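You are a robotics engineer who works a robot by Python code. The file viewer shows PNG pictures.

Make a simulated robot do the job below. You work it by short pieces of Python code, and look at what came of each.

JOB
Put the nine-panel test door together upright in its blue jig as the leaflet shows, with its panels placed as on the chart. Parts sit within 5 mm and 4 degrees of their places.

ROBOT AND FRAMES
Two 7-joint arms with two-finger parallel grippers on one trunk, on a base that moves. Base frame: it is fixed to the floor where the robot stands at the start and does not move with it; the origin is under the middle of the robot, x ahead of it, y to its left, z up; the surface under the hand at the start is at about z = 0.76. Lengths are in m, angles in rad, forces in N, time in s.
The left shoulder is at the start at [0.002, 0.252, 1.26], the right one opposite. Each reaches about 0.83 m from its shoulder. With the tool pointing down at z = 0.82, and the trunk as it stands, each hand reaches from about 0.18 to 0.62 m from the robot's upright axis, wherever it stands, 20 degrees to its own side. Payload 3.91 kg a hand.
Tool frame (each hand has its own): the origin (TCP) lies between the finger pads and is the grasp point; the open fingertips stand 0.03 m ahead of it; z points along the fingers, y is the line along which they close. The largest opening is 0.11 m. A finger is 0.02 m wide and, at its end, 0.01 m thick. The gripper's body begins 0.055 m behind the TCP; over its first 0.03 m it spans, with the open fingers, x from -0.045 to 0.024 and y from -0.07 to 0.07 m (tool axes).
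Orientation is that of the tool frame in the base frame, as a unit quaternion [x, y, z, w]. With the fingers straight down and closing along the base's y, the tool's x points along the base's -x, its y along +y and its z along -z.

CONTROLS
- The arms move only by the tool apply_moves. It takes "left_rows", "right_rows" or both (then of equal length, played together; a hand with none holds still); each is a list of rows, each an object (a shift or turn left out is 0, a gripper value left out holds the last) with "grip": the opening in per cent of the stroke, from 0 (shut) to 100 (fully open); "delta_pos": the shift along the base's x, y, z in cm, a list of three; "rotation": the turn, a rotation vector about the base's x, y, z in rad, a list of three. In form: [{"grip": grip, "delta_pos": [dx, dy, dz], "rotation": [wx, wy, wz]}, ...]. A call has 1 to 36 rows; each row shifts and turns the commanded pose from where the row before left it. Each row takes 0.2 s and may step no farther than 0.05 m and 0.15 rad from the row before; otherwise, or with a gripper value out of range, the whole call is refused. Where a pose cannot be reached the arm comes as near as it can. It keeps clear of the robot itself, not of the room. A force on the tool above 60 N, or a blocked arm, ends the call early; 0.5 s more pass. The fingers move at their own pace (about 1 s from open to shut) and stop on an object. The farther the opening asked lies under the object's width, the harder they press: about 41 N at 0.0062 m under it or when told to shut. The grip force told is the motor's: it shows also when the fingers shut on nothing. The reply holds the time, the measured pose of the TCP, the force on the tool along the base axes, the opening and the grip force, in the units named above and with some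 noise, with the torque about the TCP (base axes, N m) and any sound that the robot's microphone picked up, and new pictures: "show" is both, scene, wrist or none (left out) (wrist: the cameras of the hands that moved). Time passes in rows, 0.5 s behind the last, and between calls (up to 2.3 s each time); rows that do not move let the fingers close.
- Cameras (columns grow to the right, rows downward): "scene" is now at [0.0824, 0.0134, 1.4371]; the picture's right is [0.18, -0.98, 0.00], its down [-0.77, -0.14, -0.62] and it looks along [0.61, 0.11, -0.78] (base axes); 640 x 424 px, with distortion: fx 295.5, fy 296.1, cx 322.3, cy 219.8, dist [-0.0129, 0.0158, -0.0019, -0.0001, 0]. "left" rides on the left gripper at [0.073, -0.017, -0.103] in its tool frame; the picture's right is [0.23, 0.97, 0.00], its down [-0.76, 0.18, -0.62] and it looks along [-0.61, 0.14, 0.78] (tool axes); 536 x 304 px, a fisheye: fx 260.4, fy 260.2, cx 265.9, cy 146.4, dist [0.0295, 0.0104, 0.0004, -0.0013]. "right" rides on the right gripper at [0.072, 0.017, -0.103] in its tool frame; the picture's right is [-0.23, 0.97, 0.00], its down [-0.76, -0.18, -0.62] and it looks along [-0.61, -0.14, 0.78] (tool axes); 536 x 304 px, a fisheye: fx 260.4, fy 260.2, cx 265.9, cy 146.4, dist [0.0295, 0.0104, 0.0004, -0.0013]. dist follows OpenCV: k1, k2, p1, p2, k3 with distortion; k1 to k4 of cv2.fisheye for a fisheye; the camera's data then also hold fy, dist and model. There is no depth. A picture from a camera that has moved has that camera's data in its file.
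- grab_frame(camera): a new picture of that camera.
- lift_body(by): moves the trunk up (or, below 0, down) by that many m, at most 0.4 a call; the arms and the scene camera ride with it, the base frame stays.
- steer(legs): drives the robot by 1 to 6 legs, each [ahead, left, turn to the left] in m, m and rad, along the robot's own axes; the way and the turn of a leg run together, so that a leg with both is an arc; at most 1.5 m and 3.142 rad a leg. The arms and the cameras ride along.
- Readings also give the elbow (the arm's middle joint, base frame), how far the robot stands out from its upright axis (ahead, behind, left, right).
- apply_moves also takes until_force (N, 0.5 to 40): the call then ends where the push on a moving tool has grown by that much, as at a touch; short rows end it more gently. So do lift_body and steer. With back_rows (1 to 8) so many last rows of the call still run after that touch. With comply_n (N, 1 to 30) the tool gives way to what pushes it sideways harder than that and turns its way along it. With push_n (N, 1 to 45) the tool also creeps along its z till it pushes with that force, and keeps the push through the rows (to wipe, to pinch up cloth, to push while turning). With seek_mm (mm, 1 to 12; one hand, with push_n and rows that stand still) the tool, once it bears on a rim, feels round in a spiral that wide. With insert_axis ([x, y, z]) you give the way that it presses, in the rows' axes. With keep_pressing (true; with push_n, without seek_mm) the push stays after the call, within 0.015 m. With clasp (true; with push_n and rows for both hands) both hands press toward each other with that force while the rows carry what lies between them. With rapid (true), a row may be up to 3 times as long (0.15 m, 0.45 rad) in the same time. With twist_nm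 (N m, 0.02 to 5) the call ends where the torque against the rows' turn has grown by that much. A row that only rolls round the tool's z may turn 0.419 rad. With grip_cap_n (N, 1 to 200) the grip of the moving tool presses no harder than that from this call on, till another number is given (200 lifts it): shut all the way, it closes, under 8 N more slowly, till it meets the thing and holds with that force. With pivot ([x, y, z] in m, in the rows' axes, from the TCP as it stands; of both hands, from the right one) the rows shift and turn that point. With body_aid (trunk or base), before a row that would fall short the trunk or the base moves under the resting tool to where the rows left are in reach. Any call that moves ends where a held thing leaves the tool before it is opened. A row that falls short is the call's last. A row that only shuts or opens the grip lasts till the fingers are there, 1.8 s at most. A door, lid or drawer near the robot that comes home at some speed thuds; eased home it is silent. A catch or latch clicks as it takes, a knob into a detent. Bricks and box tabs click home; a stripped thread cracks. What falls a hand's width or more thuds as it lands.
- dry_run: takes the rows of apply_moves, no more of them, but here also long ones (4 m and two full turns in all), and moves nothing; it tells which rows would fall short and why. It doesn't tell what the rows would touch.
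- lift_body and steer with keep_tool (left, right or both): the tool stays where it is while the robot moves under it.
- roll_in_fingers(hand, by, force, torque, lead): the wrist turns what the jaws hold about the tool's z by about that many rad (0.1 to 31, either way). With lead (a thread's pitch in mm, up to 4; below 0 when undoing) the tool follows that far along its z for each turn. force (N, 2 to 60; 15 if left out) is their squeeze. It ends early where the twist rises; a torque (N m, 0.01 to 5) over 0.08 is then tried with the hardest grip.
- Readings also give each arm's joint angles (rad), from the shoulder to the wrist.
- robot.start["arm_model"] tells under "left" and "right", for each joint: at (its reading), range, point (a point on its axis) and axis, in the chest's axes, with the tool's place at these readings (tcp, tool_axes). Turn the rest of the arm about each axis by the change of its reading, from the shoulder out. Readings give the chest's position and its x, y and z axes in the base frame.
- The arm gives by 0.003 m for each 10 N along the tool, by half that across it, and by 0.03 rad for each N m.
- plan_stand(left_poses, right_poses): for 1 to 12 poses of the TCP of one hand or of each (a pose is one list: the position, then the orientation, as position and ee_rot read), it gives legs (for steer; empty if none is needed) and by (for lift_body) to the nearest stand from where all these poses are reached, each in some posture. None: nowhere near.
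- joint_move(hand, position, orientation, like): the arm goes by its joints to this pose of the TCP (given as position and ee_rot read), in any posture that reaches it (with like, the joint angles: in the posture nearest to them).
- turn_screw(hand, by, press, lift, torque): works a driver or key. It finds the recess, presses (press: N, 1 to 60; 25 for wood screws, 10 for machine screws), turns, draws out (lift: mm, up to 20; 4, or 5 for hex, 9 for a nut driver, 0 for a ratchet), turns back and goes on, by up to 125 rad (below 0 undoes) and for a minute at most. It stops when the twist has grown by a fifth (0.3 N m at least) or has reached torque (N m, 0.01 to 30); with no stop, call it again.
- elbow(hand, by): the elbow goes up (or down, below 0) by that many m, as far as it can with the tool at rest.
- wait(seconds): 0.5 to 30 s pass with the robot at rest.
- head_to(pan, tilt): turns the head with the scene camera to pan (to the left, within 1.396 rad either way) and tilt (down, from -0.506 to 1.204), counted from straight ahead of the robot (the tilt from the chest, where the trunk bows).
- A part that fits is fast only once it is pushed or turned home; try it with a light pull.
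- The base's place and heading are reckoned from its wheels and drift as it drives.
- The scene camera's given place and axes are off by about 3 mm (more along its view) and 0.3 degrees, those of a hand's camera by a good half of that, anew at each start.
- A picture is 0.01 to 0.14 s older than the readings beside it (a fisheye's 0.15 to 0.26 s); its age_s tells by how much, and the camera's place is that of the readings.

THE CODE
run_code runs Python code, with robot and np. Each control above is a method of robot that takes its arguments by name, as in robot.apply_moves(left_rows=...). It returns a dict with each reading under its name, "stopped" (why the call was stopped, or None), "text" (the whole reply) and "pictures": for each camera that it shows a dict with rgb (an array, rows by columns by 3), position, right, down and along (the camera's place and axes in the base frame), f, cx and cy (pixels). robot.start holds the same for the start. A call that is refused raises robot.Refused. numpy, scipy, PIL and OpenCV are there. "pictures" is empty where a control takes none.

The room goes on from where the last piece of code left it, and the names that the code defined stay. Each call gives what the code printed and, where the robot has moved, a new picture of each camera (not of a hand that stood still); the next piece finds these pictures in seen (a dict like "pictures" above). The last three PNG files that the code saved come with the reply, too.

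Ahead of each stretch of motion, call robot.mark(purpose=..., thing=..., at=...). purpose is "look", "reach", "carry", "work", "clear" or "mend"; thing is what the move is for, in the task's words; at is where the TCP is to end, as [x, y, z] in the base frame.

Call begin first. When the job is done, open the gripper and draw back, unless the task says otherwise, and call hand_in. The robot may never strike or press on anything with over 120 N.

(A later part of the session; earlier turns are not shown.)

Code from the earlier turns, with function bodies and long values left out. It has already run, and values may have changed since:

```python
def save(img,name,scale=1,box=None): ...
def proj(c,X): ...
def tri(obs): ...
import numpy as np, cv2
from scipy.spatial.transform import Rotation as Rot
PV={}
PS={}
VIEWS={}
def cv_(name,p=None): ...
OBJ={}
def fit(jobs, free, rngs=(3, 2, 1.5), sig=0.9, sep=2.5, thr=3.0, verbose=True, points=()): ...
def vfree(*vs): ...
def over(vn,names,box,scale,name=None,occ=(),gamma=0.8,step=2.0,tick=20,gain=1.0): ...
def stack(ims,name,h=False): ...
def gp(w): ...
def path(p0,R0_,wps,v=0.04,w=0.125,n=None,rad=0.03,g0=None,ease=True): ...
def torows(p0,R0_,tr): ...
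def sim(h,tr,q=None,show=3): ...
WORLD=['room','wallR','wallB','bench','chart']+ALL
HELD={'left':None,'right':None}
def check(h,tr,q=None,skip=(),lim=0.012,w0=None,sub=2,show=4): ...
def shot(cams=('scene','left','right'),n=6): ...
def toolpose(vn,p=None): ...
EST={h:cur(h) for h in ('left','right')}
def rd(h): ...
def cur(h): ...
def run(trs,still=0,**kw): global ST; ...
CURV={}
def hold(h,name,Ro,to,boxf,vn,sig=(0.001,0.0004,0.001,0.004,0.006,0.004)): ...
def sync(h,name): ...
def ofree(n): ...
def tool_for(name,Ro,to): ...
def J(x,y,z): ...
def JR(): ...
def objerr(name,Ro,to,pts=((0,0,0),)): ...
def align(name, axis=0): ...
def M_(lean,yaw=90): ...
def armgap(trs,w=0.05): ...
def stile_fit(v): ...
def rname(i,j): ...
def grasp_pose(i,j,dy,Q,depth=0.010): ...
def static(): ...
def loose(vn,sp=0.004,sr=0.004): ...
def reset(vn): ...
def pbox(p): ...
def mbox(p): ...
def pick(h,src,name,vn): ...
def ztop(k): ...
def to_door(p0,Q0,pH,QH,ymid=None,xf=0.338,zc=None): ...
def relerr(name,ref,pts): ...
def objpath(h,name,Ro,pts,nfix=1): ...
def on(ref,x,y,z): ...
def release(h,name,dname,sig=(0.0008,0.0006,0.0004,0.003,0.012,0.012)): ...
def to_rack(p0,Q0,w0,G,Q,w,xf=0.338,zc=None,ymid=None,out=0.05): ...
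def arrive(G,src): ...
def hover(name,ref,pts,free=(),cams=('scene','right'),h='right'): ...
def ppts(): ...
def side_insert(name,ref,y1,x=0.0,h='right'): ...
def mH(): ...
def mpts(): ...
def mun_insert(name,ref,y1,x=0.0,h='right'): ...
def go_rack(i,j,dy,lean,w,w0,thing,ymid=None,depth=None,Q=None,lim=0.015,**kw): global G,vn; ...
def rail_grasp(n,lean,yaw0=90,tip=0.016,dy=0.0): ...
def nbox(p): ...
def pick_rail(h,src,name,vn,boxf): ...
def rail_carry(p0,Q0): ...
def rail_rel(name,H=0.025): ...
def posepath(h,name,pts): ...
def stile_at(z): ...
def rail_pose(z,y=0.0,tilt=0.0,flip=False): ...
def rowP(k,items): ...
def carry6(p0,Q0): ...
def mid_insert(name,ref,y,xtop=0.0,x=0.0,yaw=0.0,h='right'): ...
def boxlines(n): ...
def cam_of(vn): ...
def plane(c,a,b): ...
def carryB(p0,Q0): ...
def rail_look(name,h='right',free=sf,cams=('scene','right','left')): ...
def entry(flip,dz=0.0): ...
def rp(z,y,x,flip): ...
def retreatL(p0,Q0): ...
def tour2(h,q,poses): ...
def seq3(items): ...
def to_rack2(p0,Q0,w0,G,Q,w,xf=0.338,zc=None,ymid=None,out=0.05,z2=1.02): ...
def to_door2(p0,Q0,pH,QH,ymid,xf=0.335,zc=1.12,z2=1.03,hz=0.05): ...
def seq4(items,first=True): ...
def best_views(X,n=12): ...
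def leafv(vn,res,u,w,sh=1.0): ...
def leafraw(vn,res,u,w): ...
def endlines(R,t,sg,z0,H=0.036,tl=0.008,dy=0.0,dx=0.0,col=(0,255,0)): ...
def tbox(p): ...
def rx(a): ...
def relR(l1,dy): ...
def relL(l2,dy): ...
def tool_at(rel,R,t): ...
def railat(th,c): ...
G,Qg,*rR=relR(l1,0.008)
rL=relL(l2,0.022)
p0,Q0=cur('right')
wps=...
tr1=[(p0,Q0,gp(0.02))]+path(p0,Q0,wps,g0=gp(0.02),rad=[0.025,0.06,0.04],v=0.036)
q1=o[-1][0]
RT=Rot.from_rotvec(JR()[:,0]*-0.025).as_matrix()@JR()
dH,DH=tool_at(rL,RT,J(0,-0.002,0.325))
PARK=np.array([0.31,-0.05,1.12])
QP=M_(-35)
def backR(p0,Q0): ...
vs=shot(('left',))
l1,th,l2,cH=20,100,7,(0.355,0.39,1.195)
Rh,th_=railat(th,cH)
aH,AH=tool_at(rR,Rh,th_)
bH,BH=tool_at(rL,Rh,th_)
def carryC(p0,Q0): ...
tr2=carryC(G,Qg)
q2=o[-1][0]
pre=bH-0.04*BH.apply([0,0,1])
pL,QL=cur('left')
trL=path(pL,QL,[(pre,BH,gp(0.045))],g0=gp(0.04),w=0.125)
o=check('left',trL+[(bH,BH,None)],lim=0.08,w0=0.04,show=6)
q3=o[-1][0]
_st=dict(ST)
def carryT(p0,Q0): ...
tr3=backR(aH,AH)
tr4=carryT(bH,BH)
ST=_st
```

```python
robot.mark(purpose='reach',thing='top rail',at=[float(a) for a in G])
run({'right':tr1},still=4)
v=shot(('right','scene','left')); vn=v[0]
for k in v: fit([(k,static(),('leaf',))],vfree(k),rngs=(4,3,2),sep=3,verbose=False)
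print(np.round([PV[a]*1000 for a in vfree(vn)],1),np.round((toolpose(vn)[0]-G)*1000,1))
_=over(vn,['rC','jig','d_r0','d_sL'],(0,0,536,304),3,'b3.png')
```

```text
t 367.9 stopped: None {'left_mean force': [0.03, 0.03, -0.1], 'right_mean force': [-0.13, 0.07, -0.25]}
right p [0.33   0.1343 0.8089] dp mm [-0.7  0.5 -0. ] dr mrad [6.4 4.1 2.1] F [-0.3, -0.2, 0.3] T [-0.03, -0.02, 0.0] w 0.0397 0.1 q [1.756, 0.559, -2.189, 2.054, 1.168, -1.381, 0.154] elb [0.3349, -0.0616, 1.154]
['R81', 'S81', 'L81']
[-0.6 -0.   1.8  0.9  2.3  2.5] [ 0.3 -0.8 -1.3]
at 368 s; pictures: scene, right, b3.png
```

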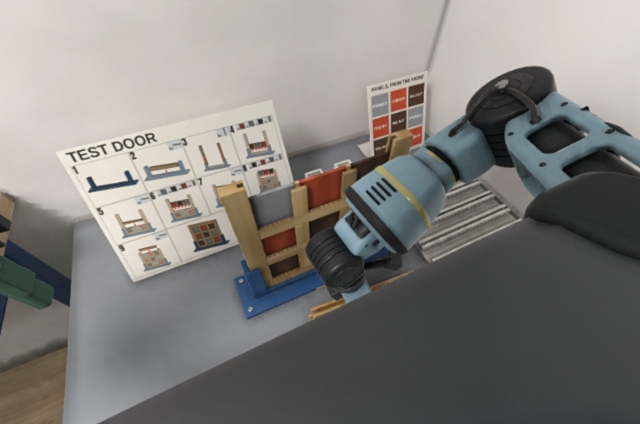

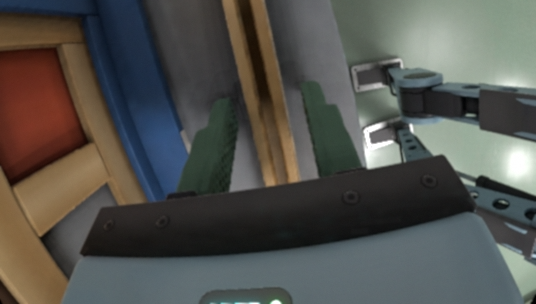

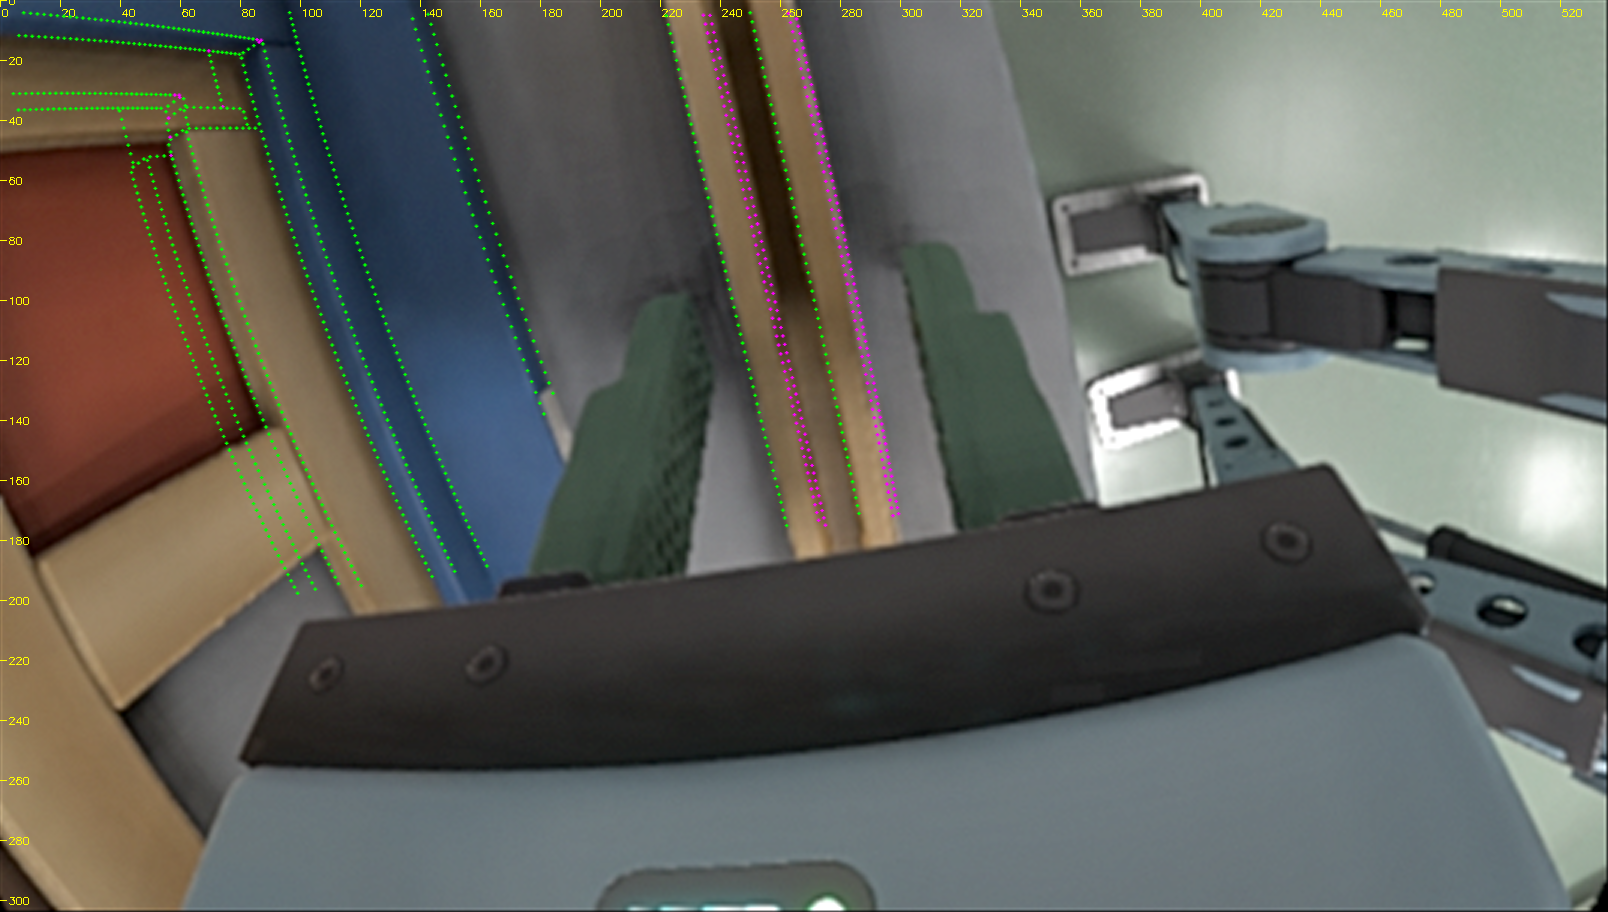

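```python
pg,Qg=pick_rail('right','rC','hC',vn,tbox)
aH,AH=tool_for('hC',Rh,th_); print(aH)
tr2=carryC(pg,Qg); o=check('right',tr2,lim=0.04,w0=0.02,show=6)
pL,QL=cur('left'); trL=path(pL,QL,[(pre,BH,gp(0.045))],g0=gp(0.04),w=0.125)
armgap({'left':trL,'right':tr2})
n=max(len(trL),len(tr2)); pad=lambda r:r+[{'delta_pos':[0,0,0]}]*(n-len(r))
print(robot.dry_run(right_rows=pad(torows(*cur('right'),tr2)),left_rows=pad(torows(pL,QL,trL)))['text'][:600])
```

```text
top in tool mm [ 0.4  0.  50.1] axis [ 0.9394 -0.0004  0.3428]
[0.3547 0.3585 1.2072]
5 tcp [0.326 0.177 0.979] q [ 2.05  0.78 -1.9   2.36  1.51 -1.35  0.05] elb [ 0.3   -0.12   1.242] err 0.0000
11 tcp [0.336 0.264 1.114] q [ 2.06  0.93 -1.57  2.36  1.84 -0.93 -0.15] elb [ 0.265 -0.156  1.248] err 0.0000
17 tcp [0.354 0.353 1.202] q [ 1.83  0.83 -1.4   2.29  1.9  -0.35 -0.27] elb [ 0.292 -0.132  1.202] err 0.0000
18 tcp [0.355 0.358 1.207] q [ 1.82  0.81 -1.39  2.28  1.9  -0.32 -0.28] elb [ 0.295 -0.129  1.198] err 0.0000
right 19 rows; near: {'finger-room': '21@0', 'held-room': '6@0', 'body-d_m00': '38@0', 'body-d_r1': '36@0', 'body-d_m10': '36@0', 'fore-d_p22': '38@0', 'fore-d_m21': '31@0', 'fore-d_p21': '38@0', 'body-d_r2': '39@2'} maxerr 0.0000
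arm gap 27 mm ('finger', 'held', 19)
every row is in reach
at 368 s; pictures: scene
```

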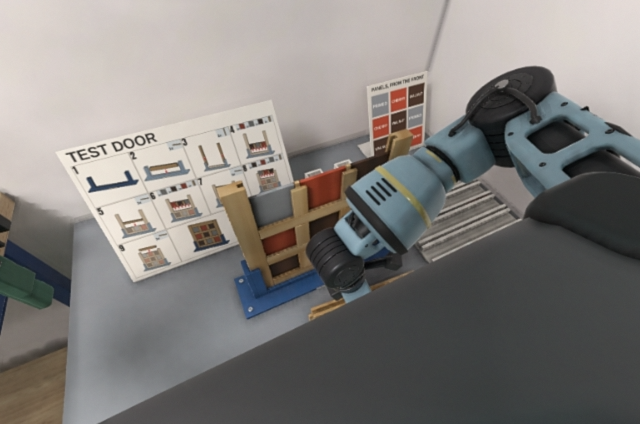

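```python
r=run({'right':[(pg,Qg,gp(0.03)),(pg,Qg,0)]})
assert 0.017<ST['right_gripper_width']<0.022
robot.mark(purpose='carry',thing='top rail (turn it over)',at=[float(a) for a in aH])
run({'right':carryC(*cur('right')),'left':trL},still=4)
v=shot(('scene','right','left')); vS,vR,vL=v; CURV['right']=vR
fit([(vS,static(),('leaf','hC'))],vfree(vS),rngs=(4,3,2),sep=3,verbose=False)
_=over(vS,['hC','d_sL','jig'],(0,0,320,330),4,'b1.png')
_=over(vL,['hC'],(0,0,536,304),3,'b2.png')
_=over(vR,['hC'],(0,0,536,304),3,'b3.png')
```

```text
t 368.9 stopped: None {}
right p [0.33   0.1343 0.809 ] dp mm [-0.9  1.3  1.4] dr mrad [ 3.8 -2.9  2.5] F [-0.1, 0.2, 0.4] T [-0.01, 0.02, -0.02] w 0.0192 41.0 q [1.756, 0.559, -2.189, 2.054, 1.168, -1.381, 0.155] elb [0.3349, -0.0616, 1.154]
t 373.8 stopped: None {'left_mean force': [-0.12, -0.23, -0.17], 'right_mean force': [-0.19, -0.1, -0.43]}
right p [0.3553 0.3597 1.2065] dp mm [ 0.6  1.2 -0.7] dr mrad [-2.9  1.3  0.1] F [0.3, 0.1, -0.2] T [-0.05, 0.0, 0.01] w 0.0192 41.0 q [1.806, 0.812, -1.379, 2.283, 1.887, -0.33, -0.265] elb [0.2953, -0.1276, 1.1969]
left p [0.3558 0.4678 1.175 ] dp mm [ 0.2  2.1 -2.3] dr mrad [2.7 1.2 1.3] F [-0.2, 0.4, -0.6] T [0.05, 0.0, 0.01] w 0.0445 0.0 q [1.227, 1.173, -0.913, 2.271, -0.518, 0.628, -1.169] elb [0.1693, 0.8952, 1.1345]
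['S82', 'R82', 'L82']
at 374 s; pictures: scene, right, left, b1.png, b2.png, b3.png
```

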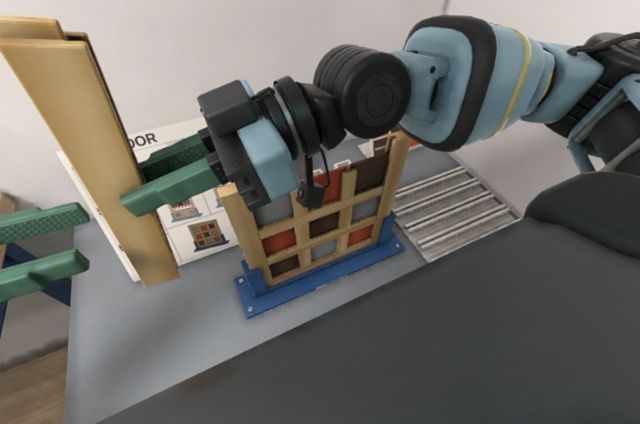

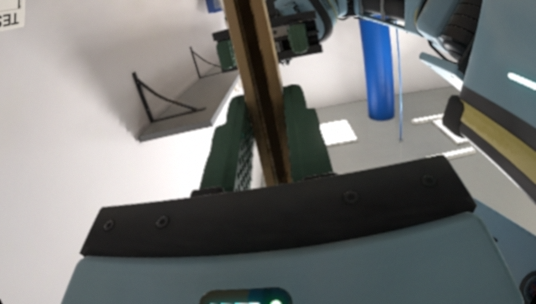

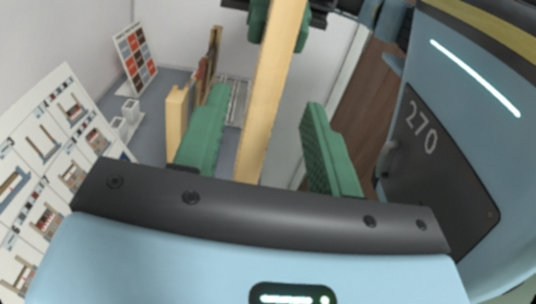

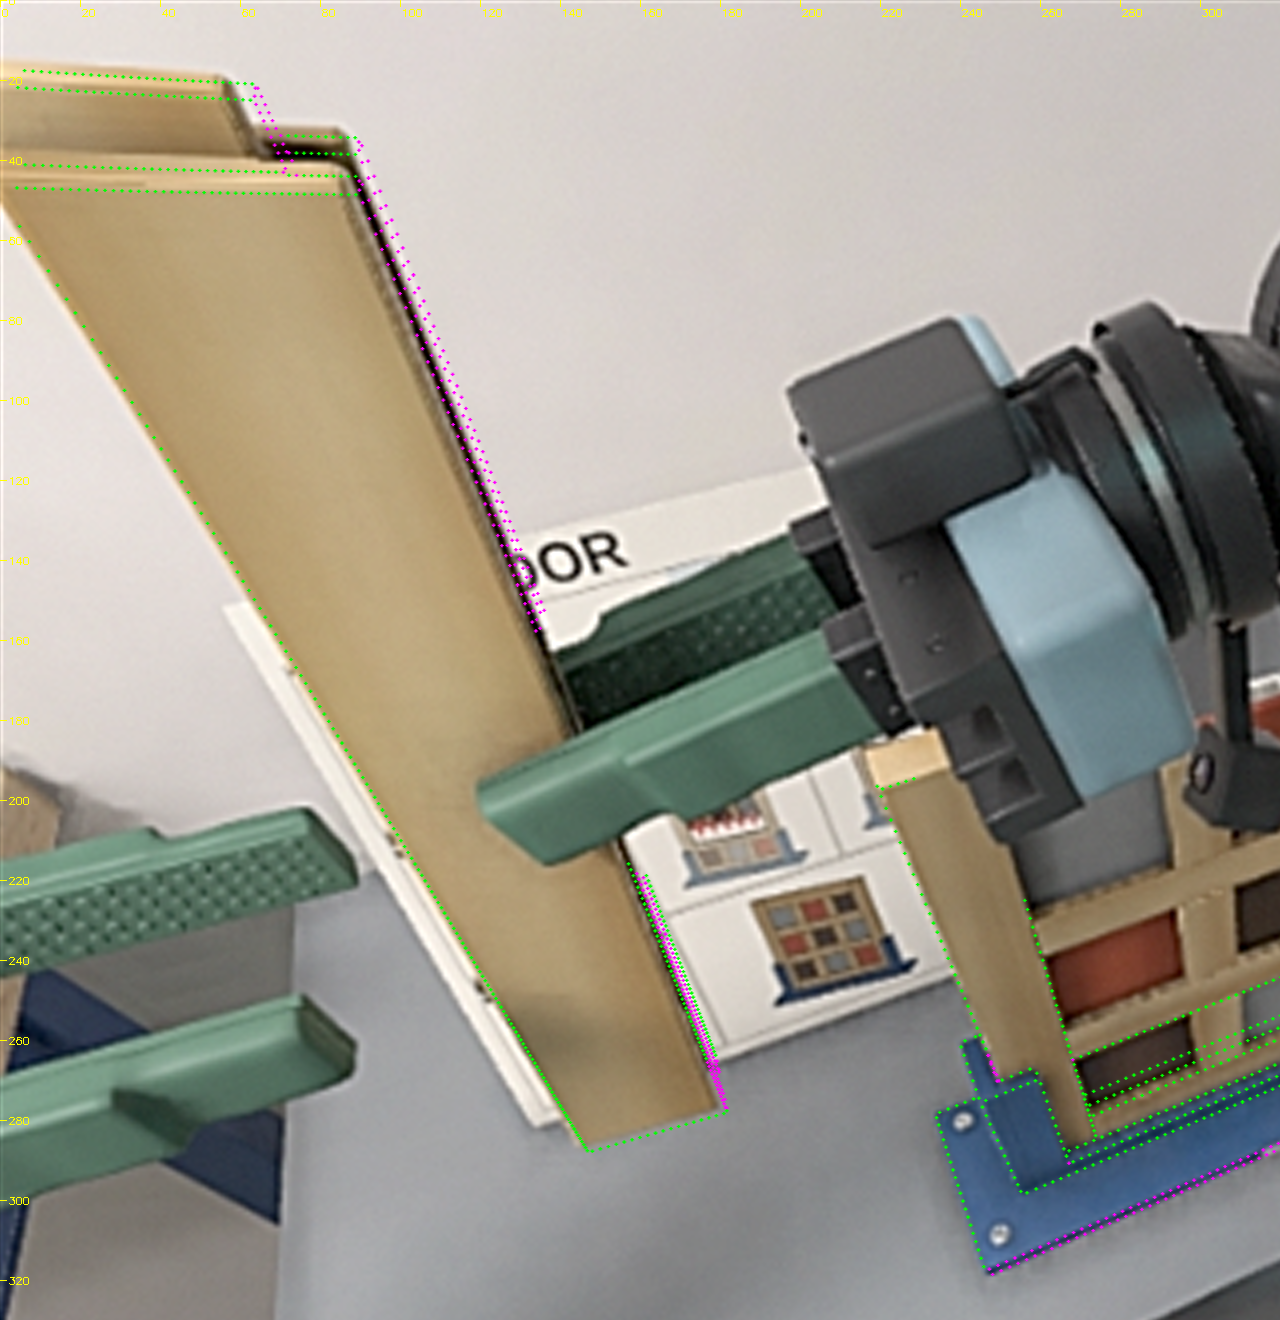

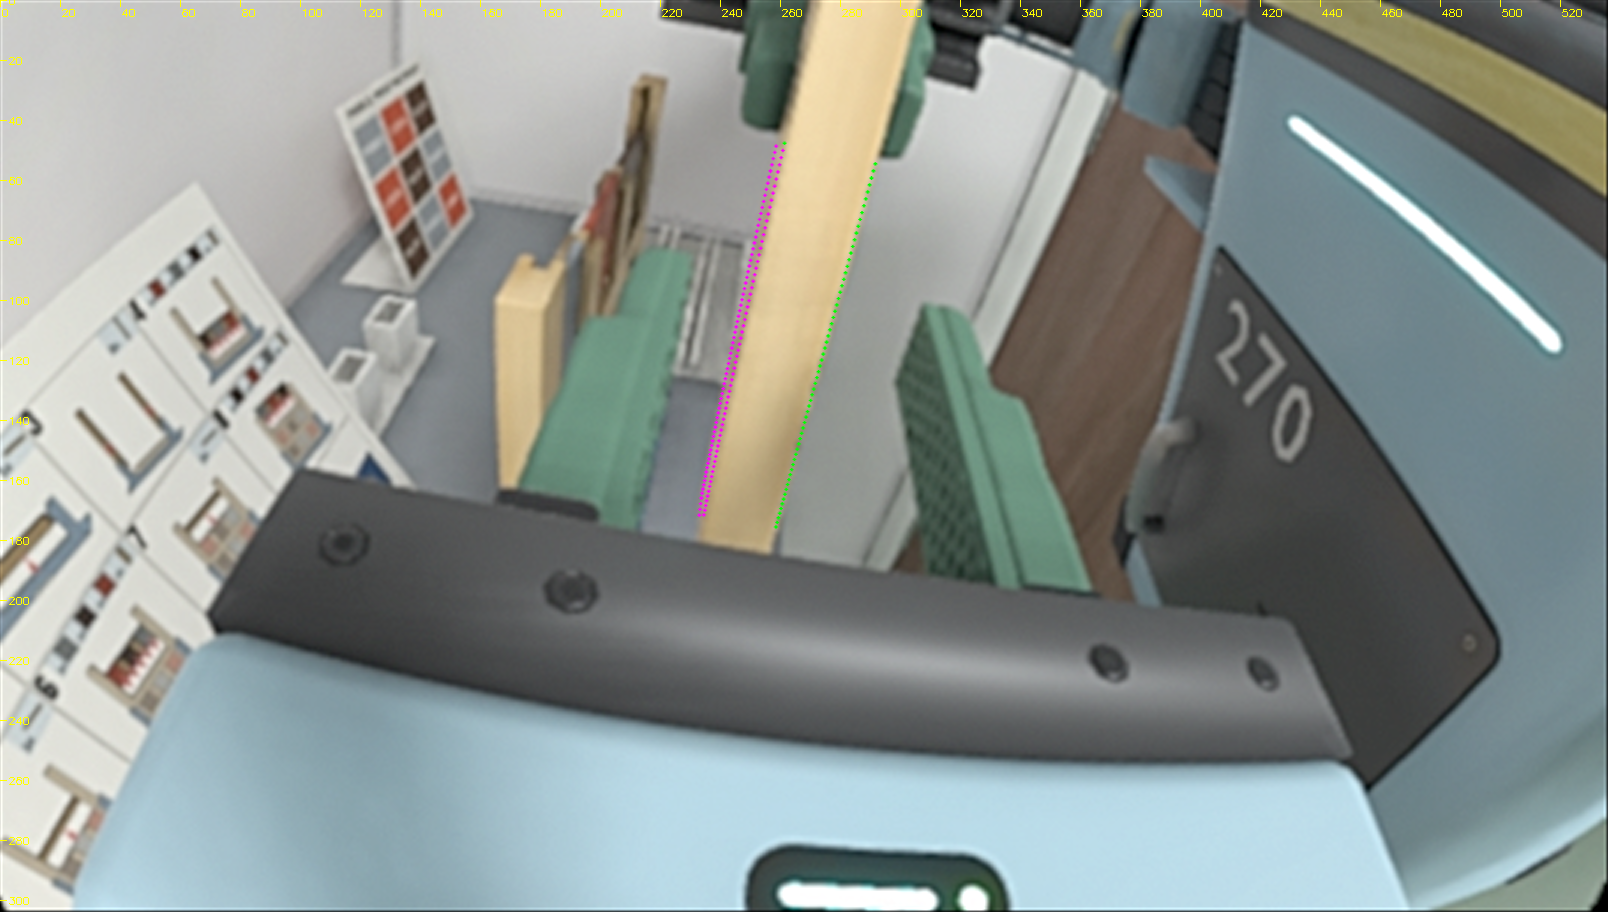

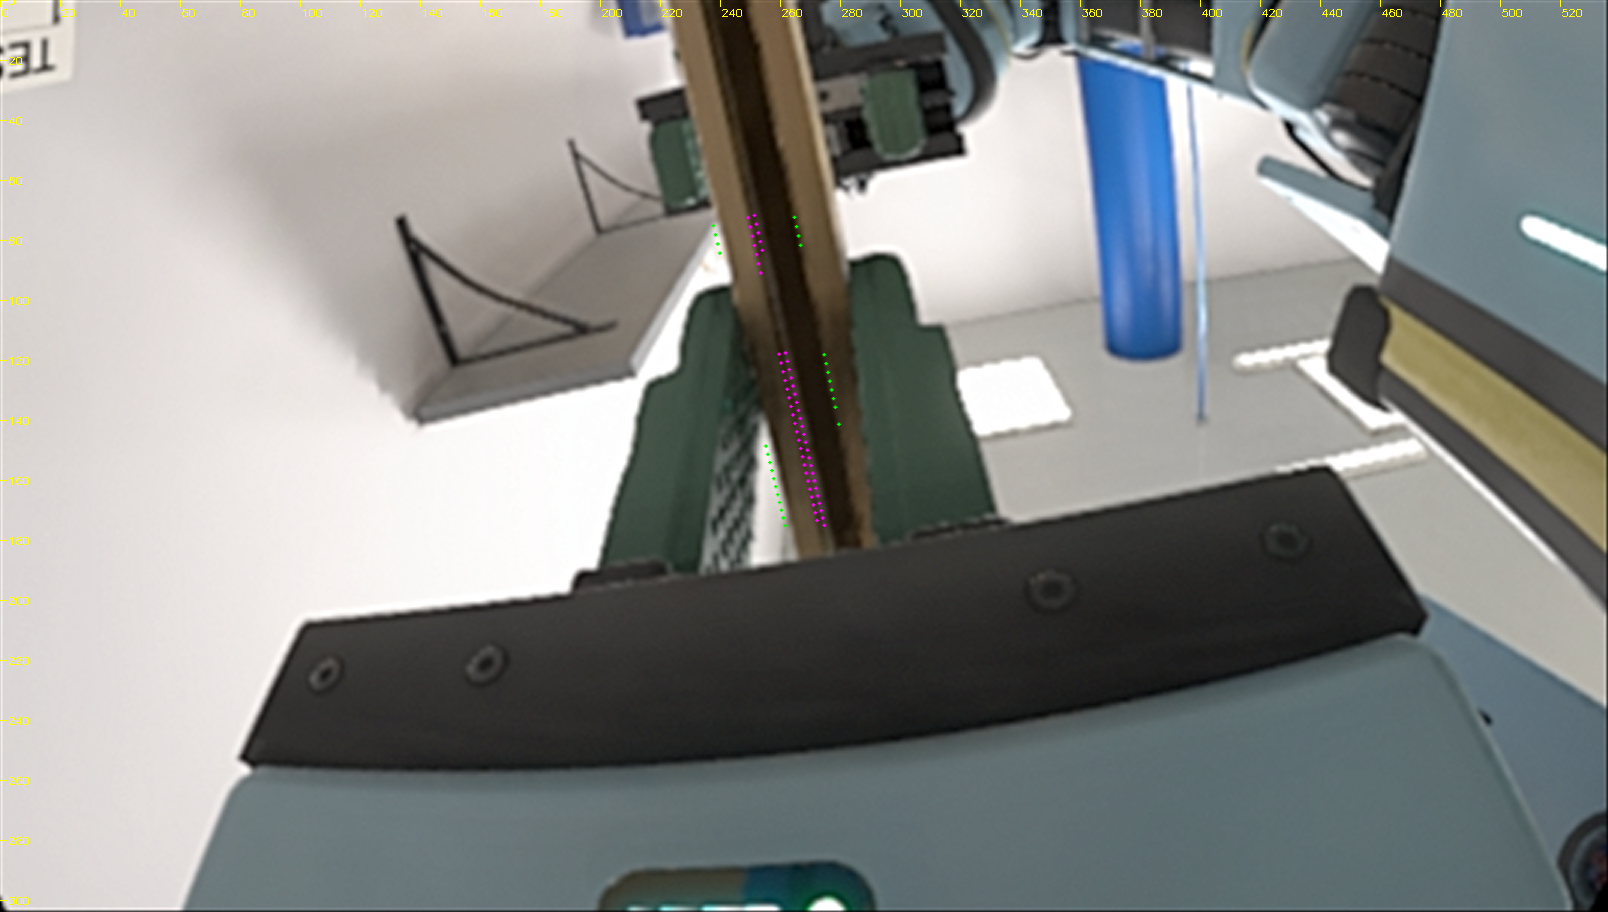

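```python
PS['hC_t1']=0.001; PS['hC_t0']=0.002; PS['hC_t2']=0.0015; PS['hC_r1']=0.01
VIEWS[vR]['masks_old']=VIEWS[vR]['masks']
fit([(vL,static(),('leaf','hC'))],vfree(vL),rngs=(4,3,2),sep=3,verbose=False)
fit([(vS,static()+['hC'],('leaf',)),(vL,static()+['hC'],('leaf',)),(vR,['hC'],())],vfree(*v)+ofree('hC'),rngs=(4,3,2,1.5),sep=2.0)
for k,h in ((vR,'right'),(vL,'left')): print(np.round([PV[a]*1000 for a in vfree(k)],1),np.round((toolpose(k)[0]-rd(h)[0])*1000,1),np.round((toolpose(k)[1]*rd(h)[1].inv()).as_rotvec()*1000,1))
objerr('hC',Rh,th_); sync('right','hC'); EST['right']=toolpose(vR); EST['left']=toolpose(vL)
Rn,tn,_=OBJ['hC'](PV); bH,BH=tool_at(rL,Rn,tn); print(np.round((bH-cur('left')[0])*1000,1),np.round((BH*cur('left')[1].inv()).as_rotvec()*1000,1))
a=over(vS,['hC'],(0,0,200,300),3); b=over(vL,['hC'],(200,0,340,200),4.5); c=over(vR,['hC'],(200,0,340,200),4.5)
_=stack([a,b,c],'b1.png',h=True)
trA=path(*cur('left'),[(bH,BH,gp(0.04))],g0=gp(0.045),n=4)
print(robot.dry_run(left_rows=torows(*cur('left'),trA))['text'][:600])
```

```text
S82:1160/0.18 L82:212/0.31 R82:30/0.17
hC_t0=-1.3(0.7); hC_t1=0.9(0.2); hC_t2=0.8(0.6); hC_r0=1.1(2.7); hC_r1=-1.9(2.3); hC_r2=-0.6(1.7)
[-1.2  0.3  0.1 -0.7 -1.8 -1.3] [ 1.4 -0.9  1.8] [-4.5 -0.8 -1.2]
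[-0.5 -0.1 -0.5  0.9 -1.2  1. ] [ 1.6 -0.6 -0.6] [-2.  -0.2 -1.5]
hC rot err mrad [-5.4  1.9 -0.7] pos err mm [array([ 1.08, -1.96,  1.61])]
[ -0.9 -40.3   2.7] [-6.1 -1.3 -1.8]
every row is in reach
at 374 s; pictures: scene, b1.png
```

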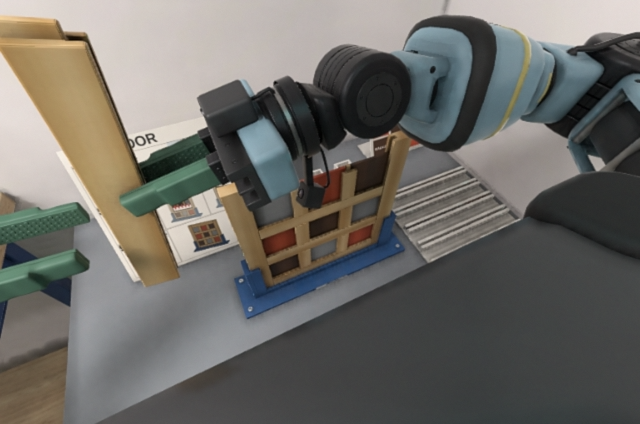

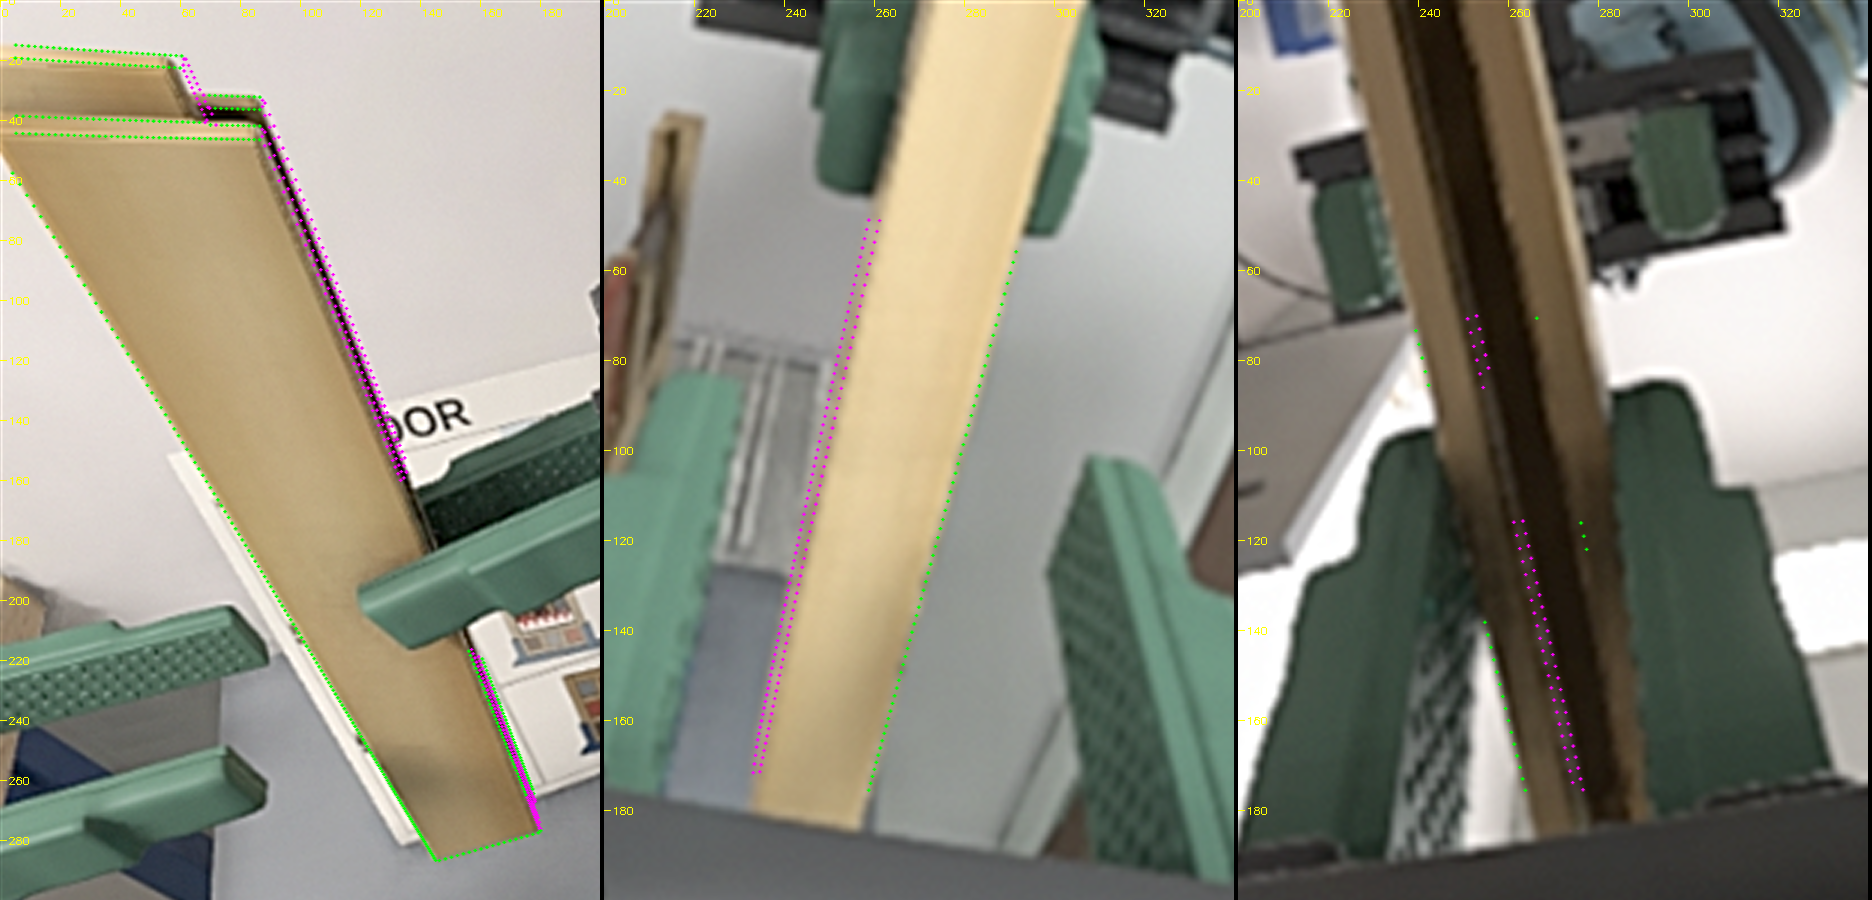

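```python
robot.mark(purpose='reach',thing='top rail (plain side)',at=[float(a) for a in bH])
r=run({'left':trA+[(bH,BH,gp(0.03)),(bH,BH,0)]})
print(ST['right_wrist_force'],ST['right_wrist_torque'],ST['right_gripper_width'],ST['right_grip_force'],ST['right_position'])
assert 0.017<ST['left_gripper_width']<0.022
v=shot(('scene','right','left')); vS,vR,vL=v; CURV['right']=vR
for k in (vS,vL): fit([(k,static(),('leaf','hC'))],vfree(k),rngs=(4,3,2),sep=3,verbose=False)
fit([(vS,static()+['hC'],('leaf',)),(vL,static()+['hC'],('leaf',)),(vR,['hC'],())],vfree(*v)+ofree('hC'),rngs=(4,3,2,1.5),sep=2.0)
objerr('hC',Rh,th_)
a=over(vS,['hC'],(0,0,240,320),3); b=over(vL,['hC'],(200,0,340,200),4.5)
_=stack([a,b],'b2.png',h=True)
```

```text
t 376.0 stopped: None {'left_mean force': [-0.21, -0.02, -0.04], 'right_mean force': [0.31, 0.2, -0.66]}
left p [0.3564 0.4269 1.178 ] dp mm [-0.1  0.   0.8] dr mrad [ 2.1 -4.3 -0.8] F [0.0, -0.2, 0.0] T [0.1, -0.05, -0.02] w 0.0191 40.4 q [1.323, 1.063, -1.014, 2.292, -0.661, 0.518, -1.037] elb [0.2013, 0.8785, 1.1283]
[0.9, 1.5, -1.5] [-0.21, 0.05, -0.05] 0.0192 40.8 [0.3555, 0.3597, 1.2066]
['S83', 'R83', 'L83']
S83:1133/0.17 L83:239/0.45 R83:18/0.25
hC_t0=-1.3(0.7); hC_t1=0.8(0.2); hC_t2=0.9(0.6); hC_r0=0.7(2.8); hC_r1=-1.4(2.3); hC_r2=-1.0(1.8)
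hC rot err mrad [-5.1  1.4 -2.9] pos err mm [array([ 1.45, -2.03,  1.68])]
at 376 s; pictures: scene, left, b2.png
```

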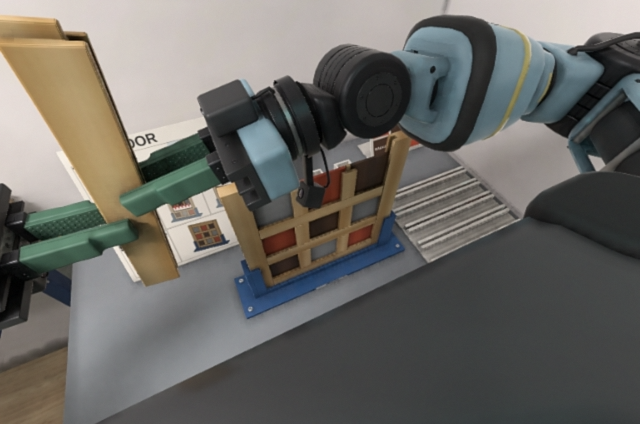

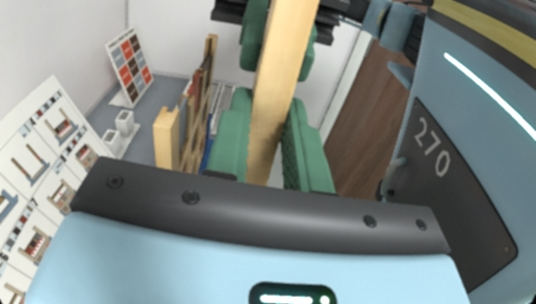

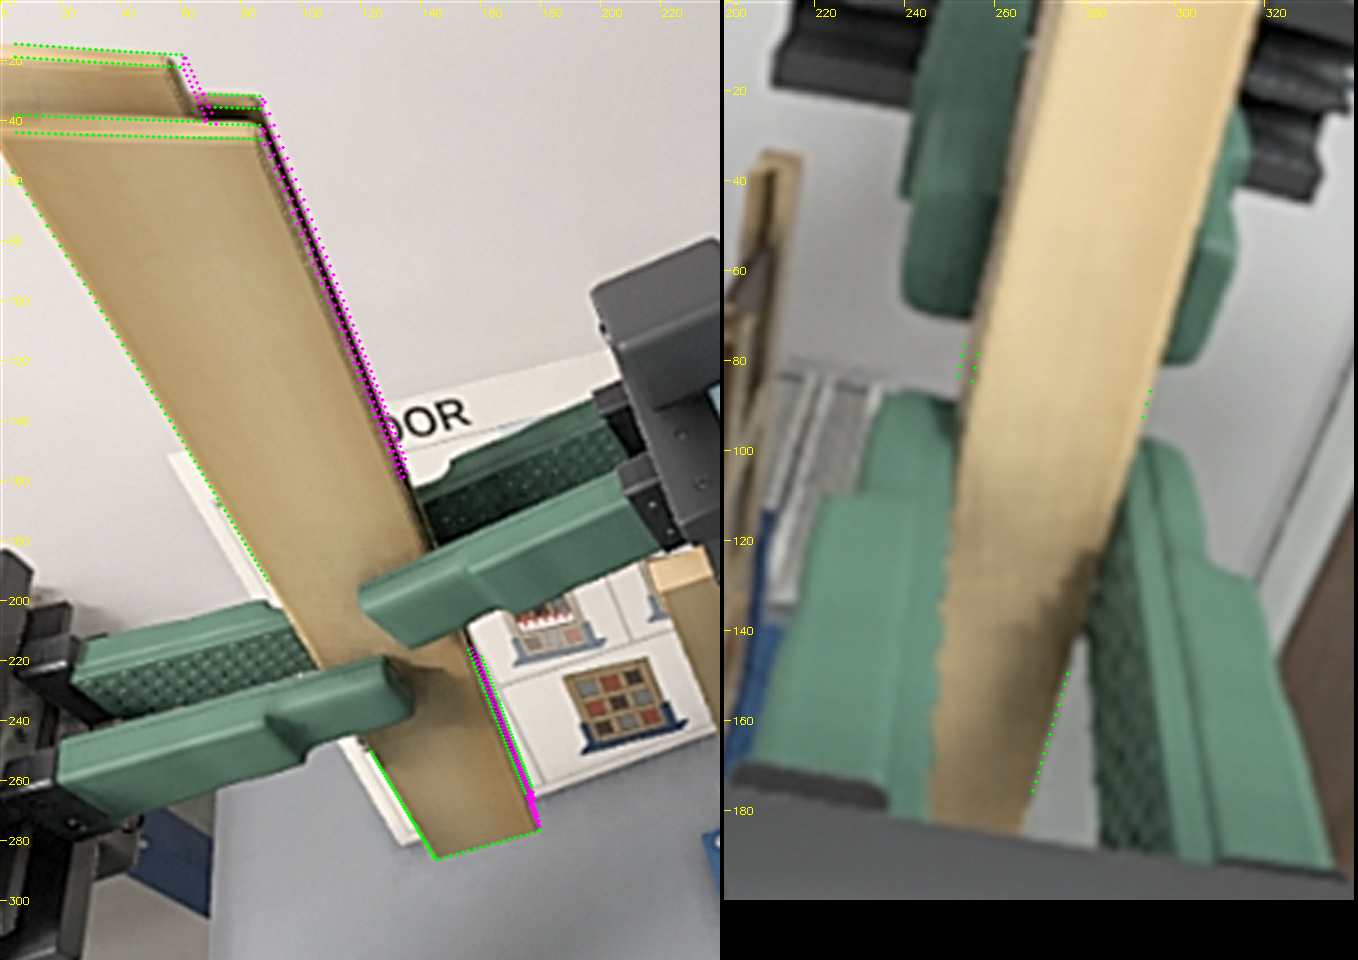

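```python
Rn,tn,_=OBJ['hC'](PV); pl,Rl_=toolpose(vL); EST['left']=(pl,Rl_); EST['right']=toolpose(vR)
print(np.round(Rl_.inv().apply(tn-pl)*1000,1),np.round(Rl_.inv().apply(Rn[:,0]),4))
hold('left','hT',Rn,tn,tbox,vL,sig=(0.002,0.0003,0.0012,0.003,0.008,0.003)); align('hT',0); sync('left','hT'); HELD['right']=None
RT=Rot.from_rotvec(JR()[:,0]*-0.025).as_matrix()@JR(); dH,DH=tool_for('hT',RT,J(0,-0.002,0.326)); print(dH)
PARK=np.array([0.31,0.0,1.15]); QP=M_(-40)
tr3=backR(*cur('right')); tr4=carryT(*cur('left'))
_=check('right',tr3,lim=0.05,w0=0.04,show=4); o=check('left',tr4,lim=0.05,w0=0.02,show=4)
armgap({'left':tr4[3:],'right':tr3[3:]},w=0.04); armgap({'left':tr4[7:],'right':tr3[7:]},w=0.04); armgap({'left':tr4[-1:],'right':tr3[-1:]},w=0.04)
n=max(len(tr3),len(tr4)); pad=lambda r:r+[{'delta_pos':[0,0,0]}]*(n-len(r))
print(robot.dry_run(right_rows=pad(torows(*cur('right'),tr3)),left_rows=pad(torows(*cur('left'),tr4)))['text'][:600])
print(np.round(np.ravel(proj(cv_(vS),PARK))),np.round(np.ravel(proj(cv_(vS),J(0,-0.122,0.33)))))
```

```text
[17.8 -0.6 51.2] [ 0.0002 -1.     -0.002 ]
[0.445  0.1874 1.1431]
3 tcp [0.347 0.237 1.205] q [ 1.63  1.17 -1.09  2.33  2.29 -0.7  -0.63] elb [ 0.198 -0.203  1.186] err 0.0000
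7 tcp [0.323 0.082 1.169] q [ 1.62  1.56 -1.03  2.25  2.42 -1.19 -0.9 ] elb [ 0.077 -0.24   1.218] err 0.0000
10 tcp [0.31 0.   1.15] q [ 1.61  1.7  -1.03  2.17  2.36 -1.41 -1.05] elb [ 0.032 -0.241  1.23 ] err 0.0000
right 11 rows; near: {} maxerr 0.0000
3 tcp [0.361 0.408 1.181] q [ 1.54  1.02 -1.17  2.28 -0.83  0.52 -0.81] elb [0.228 0.867 1.155] err 0.0000
7 tcp [0.376 0.34  1.19 ] q [ 2.05  0.72 -1.48  2.13 -1.16  0.71 -0.24] elb [0.305 0.794 1.258] err 0.0000
11 tcp [0.402 0.267 1.191] q [ 2.26  0.3  -1.58  1.76 -1.12  1.06 -0.13] elb [0.343 0.668 1.332] err 0.0000
15 tcp [0.44  0.194 1.17 ] q [ 2.32 -0.18 -1.68  1.16 -1.06  1.43 -0.28] elb [0.334 0.511 1.343] err 0.0000
17 tcp [0.445 0.187 1.143] q [ 2.27 -0.2  -1.71  1.15 -1.09  1.39 -0.28] elb [0.338 0.505 1.329] err 0.0000
left 18 rows; near: {'held-d_sL': '7@17', 'held-d_sR': '13@17', 'held-d_p20': '35@17', 'held-d_p22': '39@17', 'held-d_m21': '38@17', 'held-d_m20': '36@17', 'held-d_p21': '37@17'} maxerr 0.0000
arm gap 78 mm ('held', 'finger', 0)
arm gap 86 mm ('held', 'finger', 7)
arm gap 92 mm ('held', 'finger', 0)
every row is in reach
[489. 147.] [392. 131.]
at 376 s; pictures: scene
```

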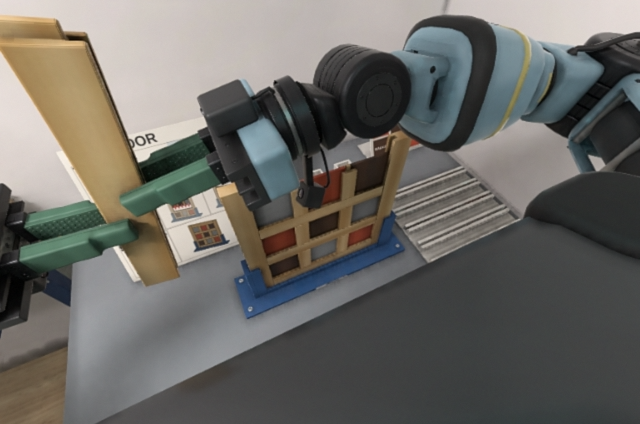

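```python
robot.mark(purpose='carry',thing='top rail',at=[float(a) for a in tool_for('hT',JR(),J(0,0,0.2808))[0]])
p0,Q0=cur('right'); r=run({'right':[(p0,Q0,gp(0.04))]})
assert ST['right_gripper_width']>0.033 and 0.017<ST['left_gripper_width']<0.022
run({'right':backR(*cur('right')),'left':carryT(*cur('left'))},still=4)
v=rail_look('hT','left',cams=('scene','left','right')); vS,vL,vR=v
a=stack([over(vS,['hT','d_sL','d_sR'],(210,140,270,200),12),over(vS,['hT','d_sL','d_sR'],(365,95,425,155),12)],'b1.png',h=True)
_=over(vR,['hT','d_sL','d_sR','d_p22','d_m21'],(0,0,400,250),4,'b3.png')
```

```text
t 376.6 stopped: None {'left_mean force': [-0.09, 0.02, 0.39], 'right_mean force': [-0.08, 0.22, -0.9]}
right p [0.3556 0.3597 1.2068] dp mm [-1.4  1.  -1.7] dr mrad [5.6 8.7 0.9] F [-0.2, 0.8, 0.6] T [0.04, -0.02, -0.01] w 0.0404 0.1 q [1.799, 0.812, -1.375, 2.281, 1.892, -0.328, -0.269] elb [0.2964, -0.1275, 1.1947]
t 381.1 stopped: None {'left_mean force': [-0.08, -0.17, -0.69], 'right_mean force': [-0.14, 0.27, -0.13]}
right p [ 0.308  -0.0004  1.1498] dp mm [-2.  -0.4 -0.2] dr mrad [11.1 -0.2 -3.8] F [0.1, -0.5, 0.1] T [0.02, 0.01, -0.02] w 0.0404 0.1 q [1.534, 1.724, -0.965, 2.178, 2.379, -1.396, -1.066] elb [0.0301, -0.2436, 1.2341]
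left p [0.4438 0.1879 1.1419] dp mm [-1.2  0.5 -1.2] dr mrad [ 1.5 -2.3 -2.9] F [0.2, -0.8, -0.1] T [0.01, 0.01, -0.01] w 0.0191 41.5 q [2.281, -0.19, -1.71, 1.168, -1.096, 1.393, -0.269] elb [0.3384, 0.5062, 1.329]
['S84', 'L84', 'R84']
S84:1219/0.19 L84:140/0.19 R84:548/0.45
hT_t0=-0.8(0.6); hT_t1=-0.3(0.1); hT_t2=0.5(0.5); hT_r0=2.1(2.3); hT_r1=2.6(2.7); hT_r2=-0.8(1.5); d_sL_a=-0.2(1.1); d_sL_b=2.0(1.2); d_sR_a=-0.3(1.0); d_sR_b=2.4(0.9)
[-0.7  0.2 -0.5 -0.2  1.   0.1] [ 0.4 -0.7  0.4]
d_sL bottom corner: x -1.55 gap 1.89 z over top 5.08 | top corner gap 1.21
d_sR bottom corner: x -0.67 gap -1.48 z over top 11.97 | top corner gap -0.80
hT rot err mrad [-27.6  -3.7   0.3] pos err mm [array([ -0.39,  -1.62, 324.6 ])]
at 381 s; pictures: scene, right, left, b1.png, b3.png
```

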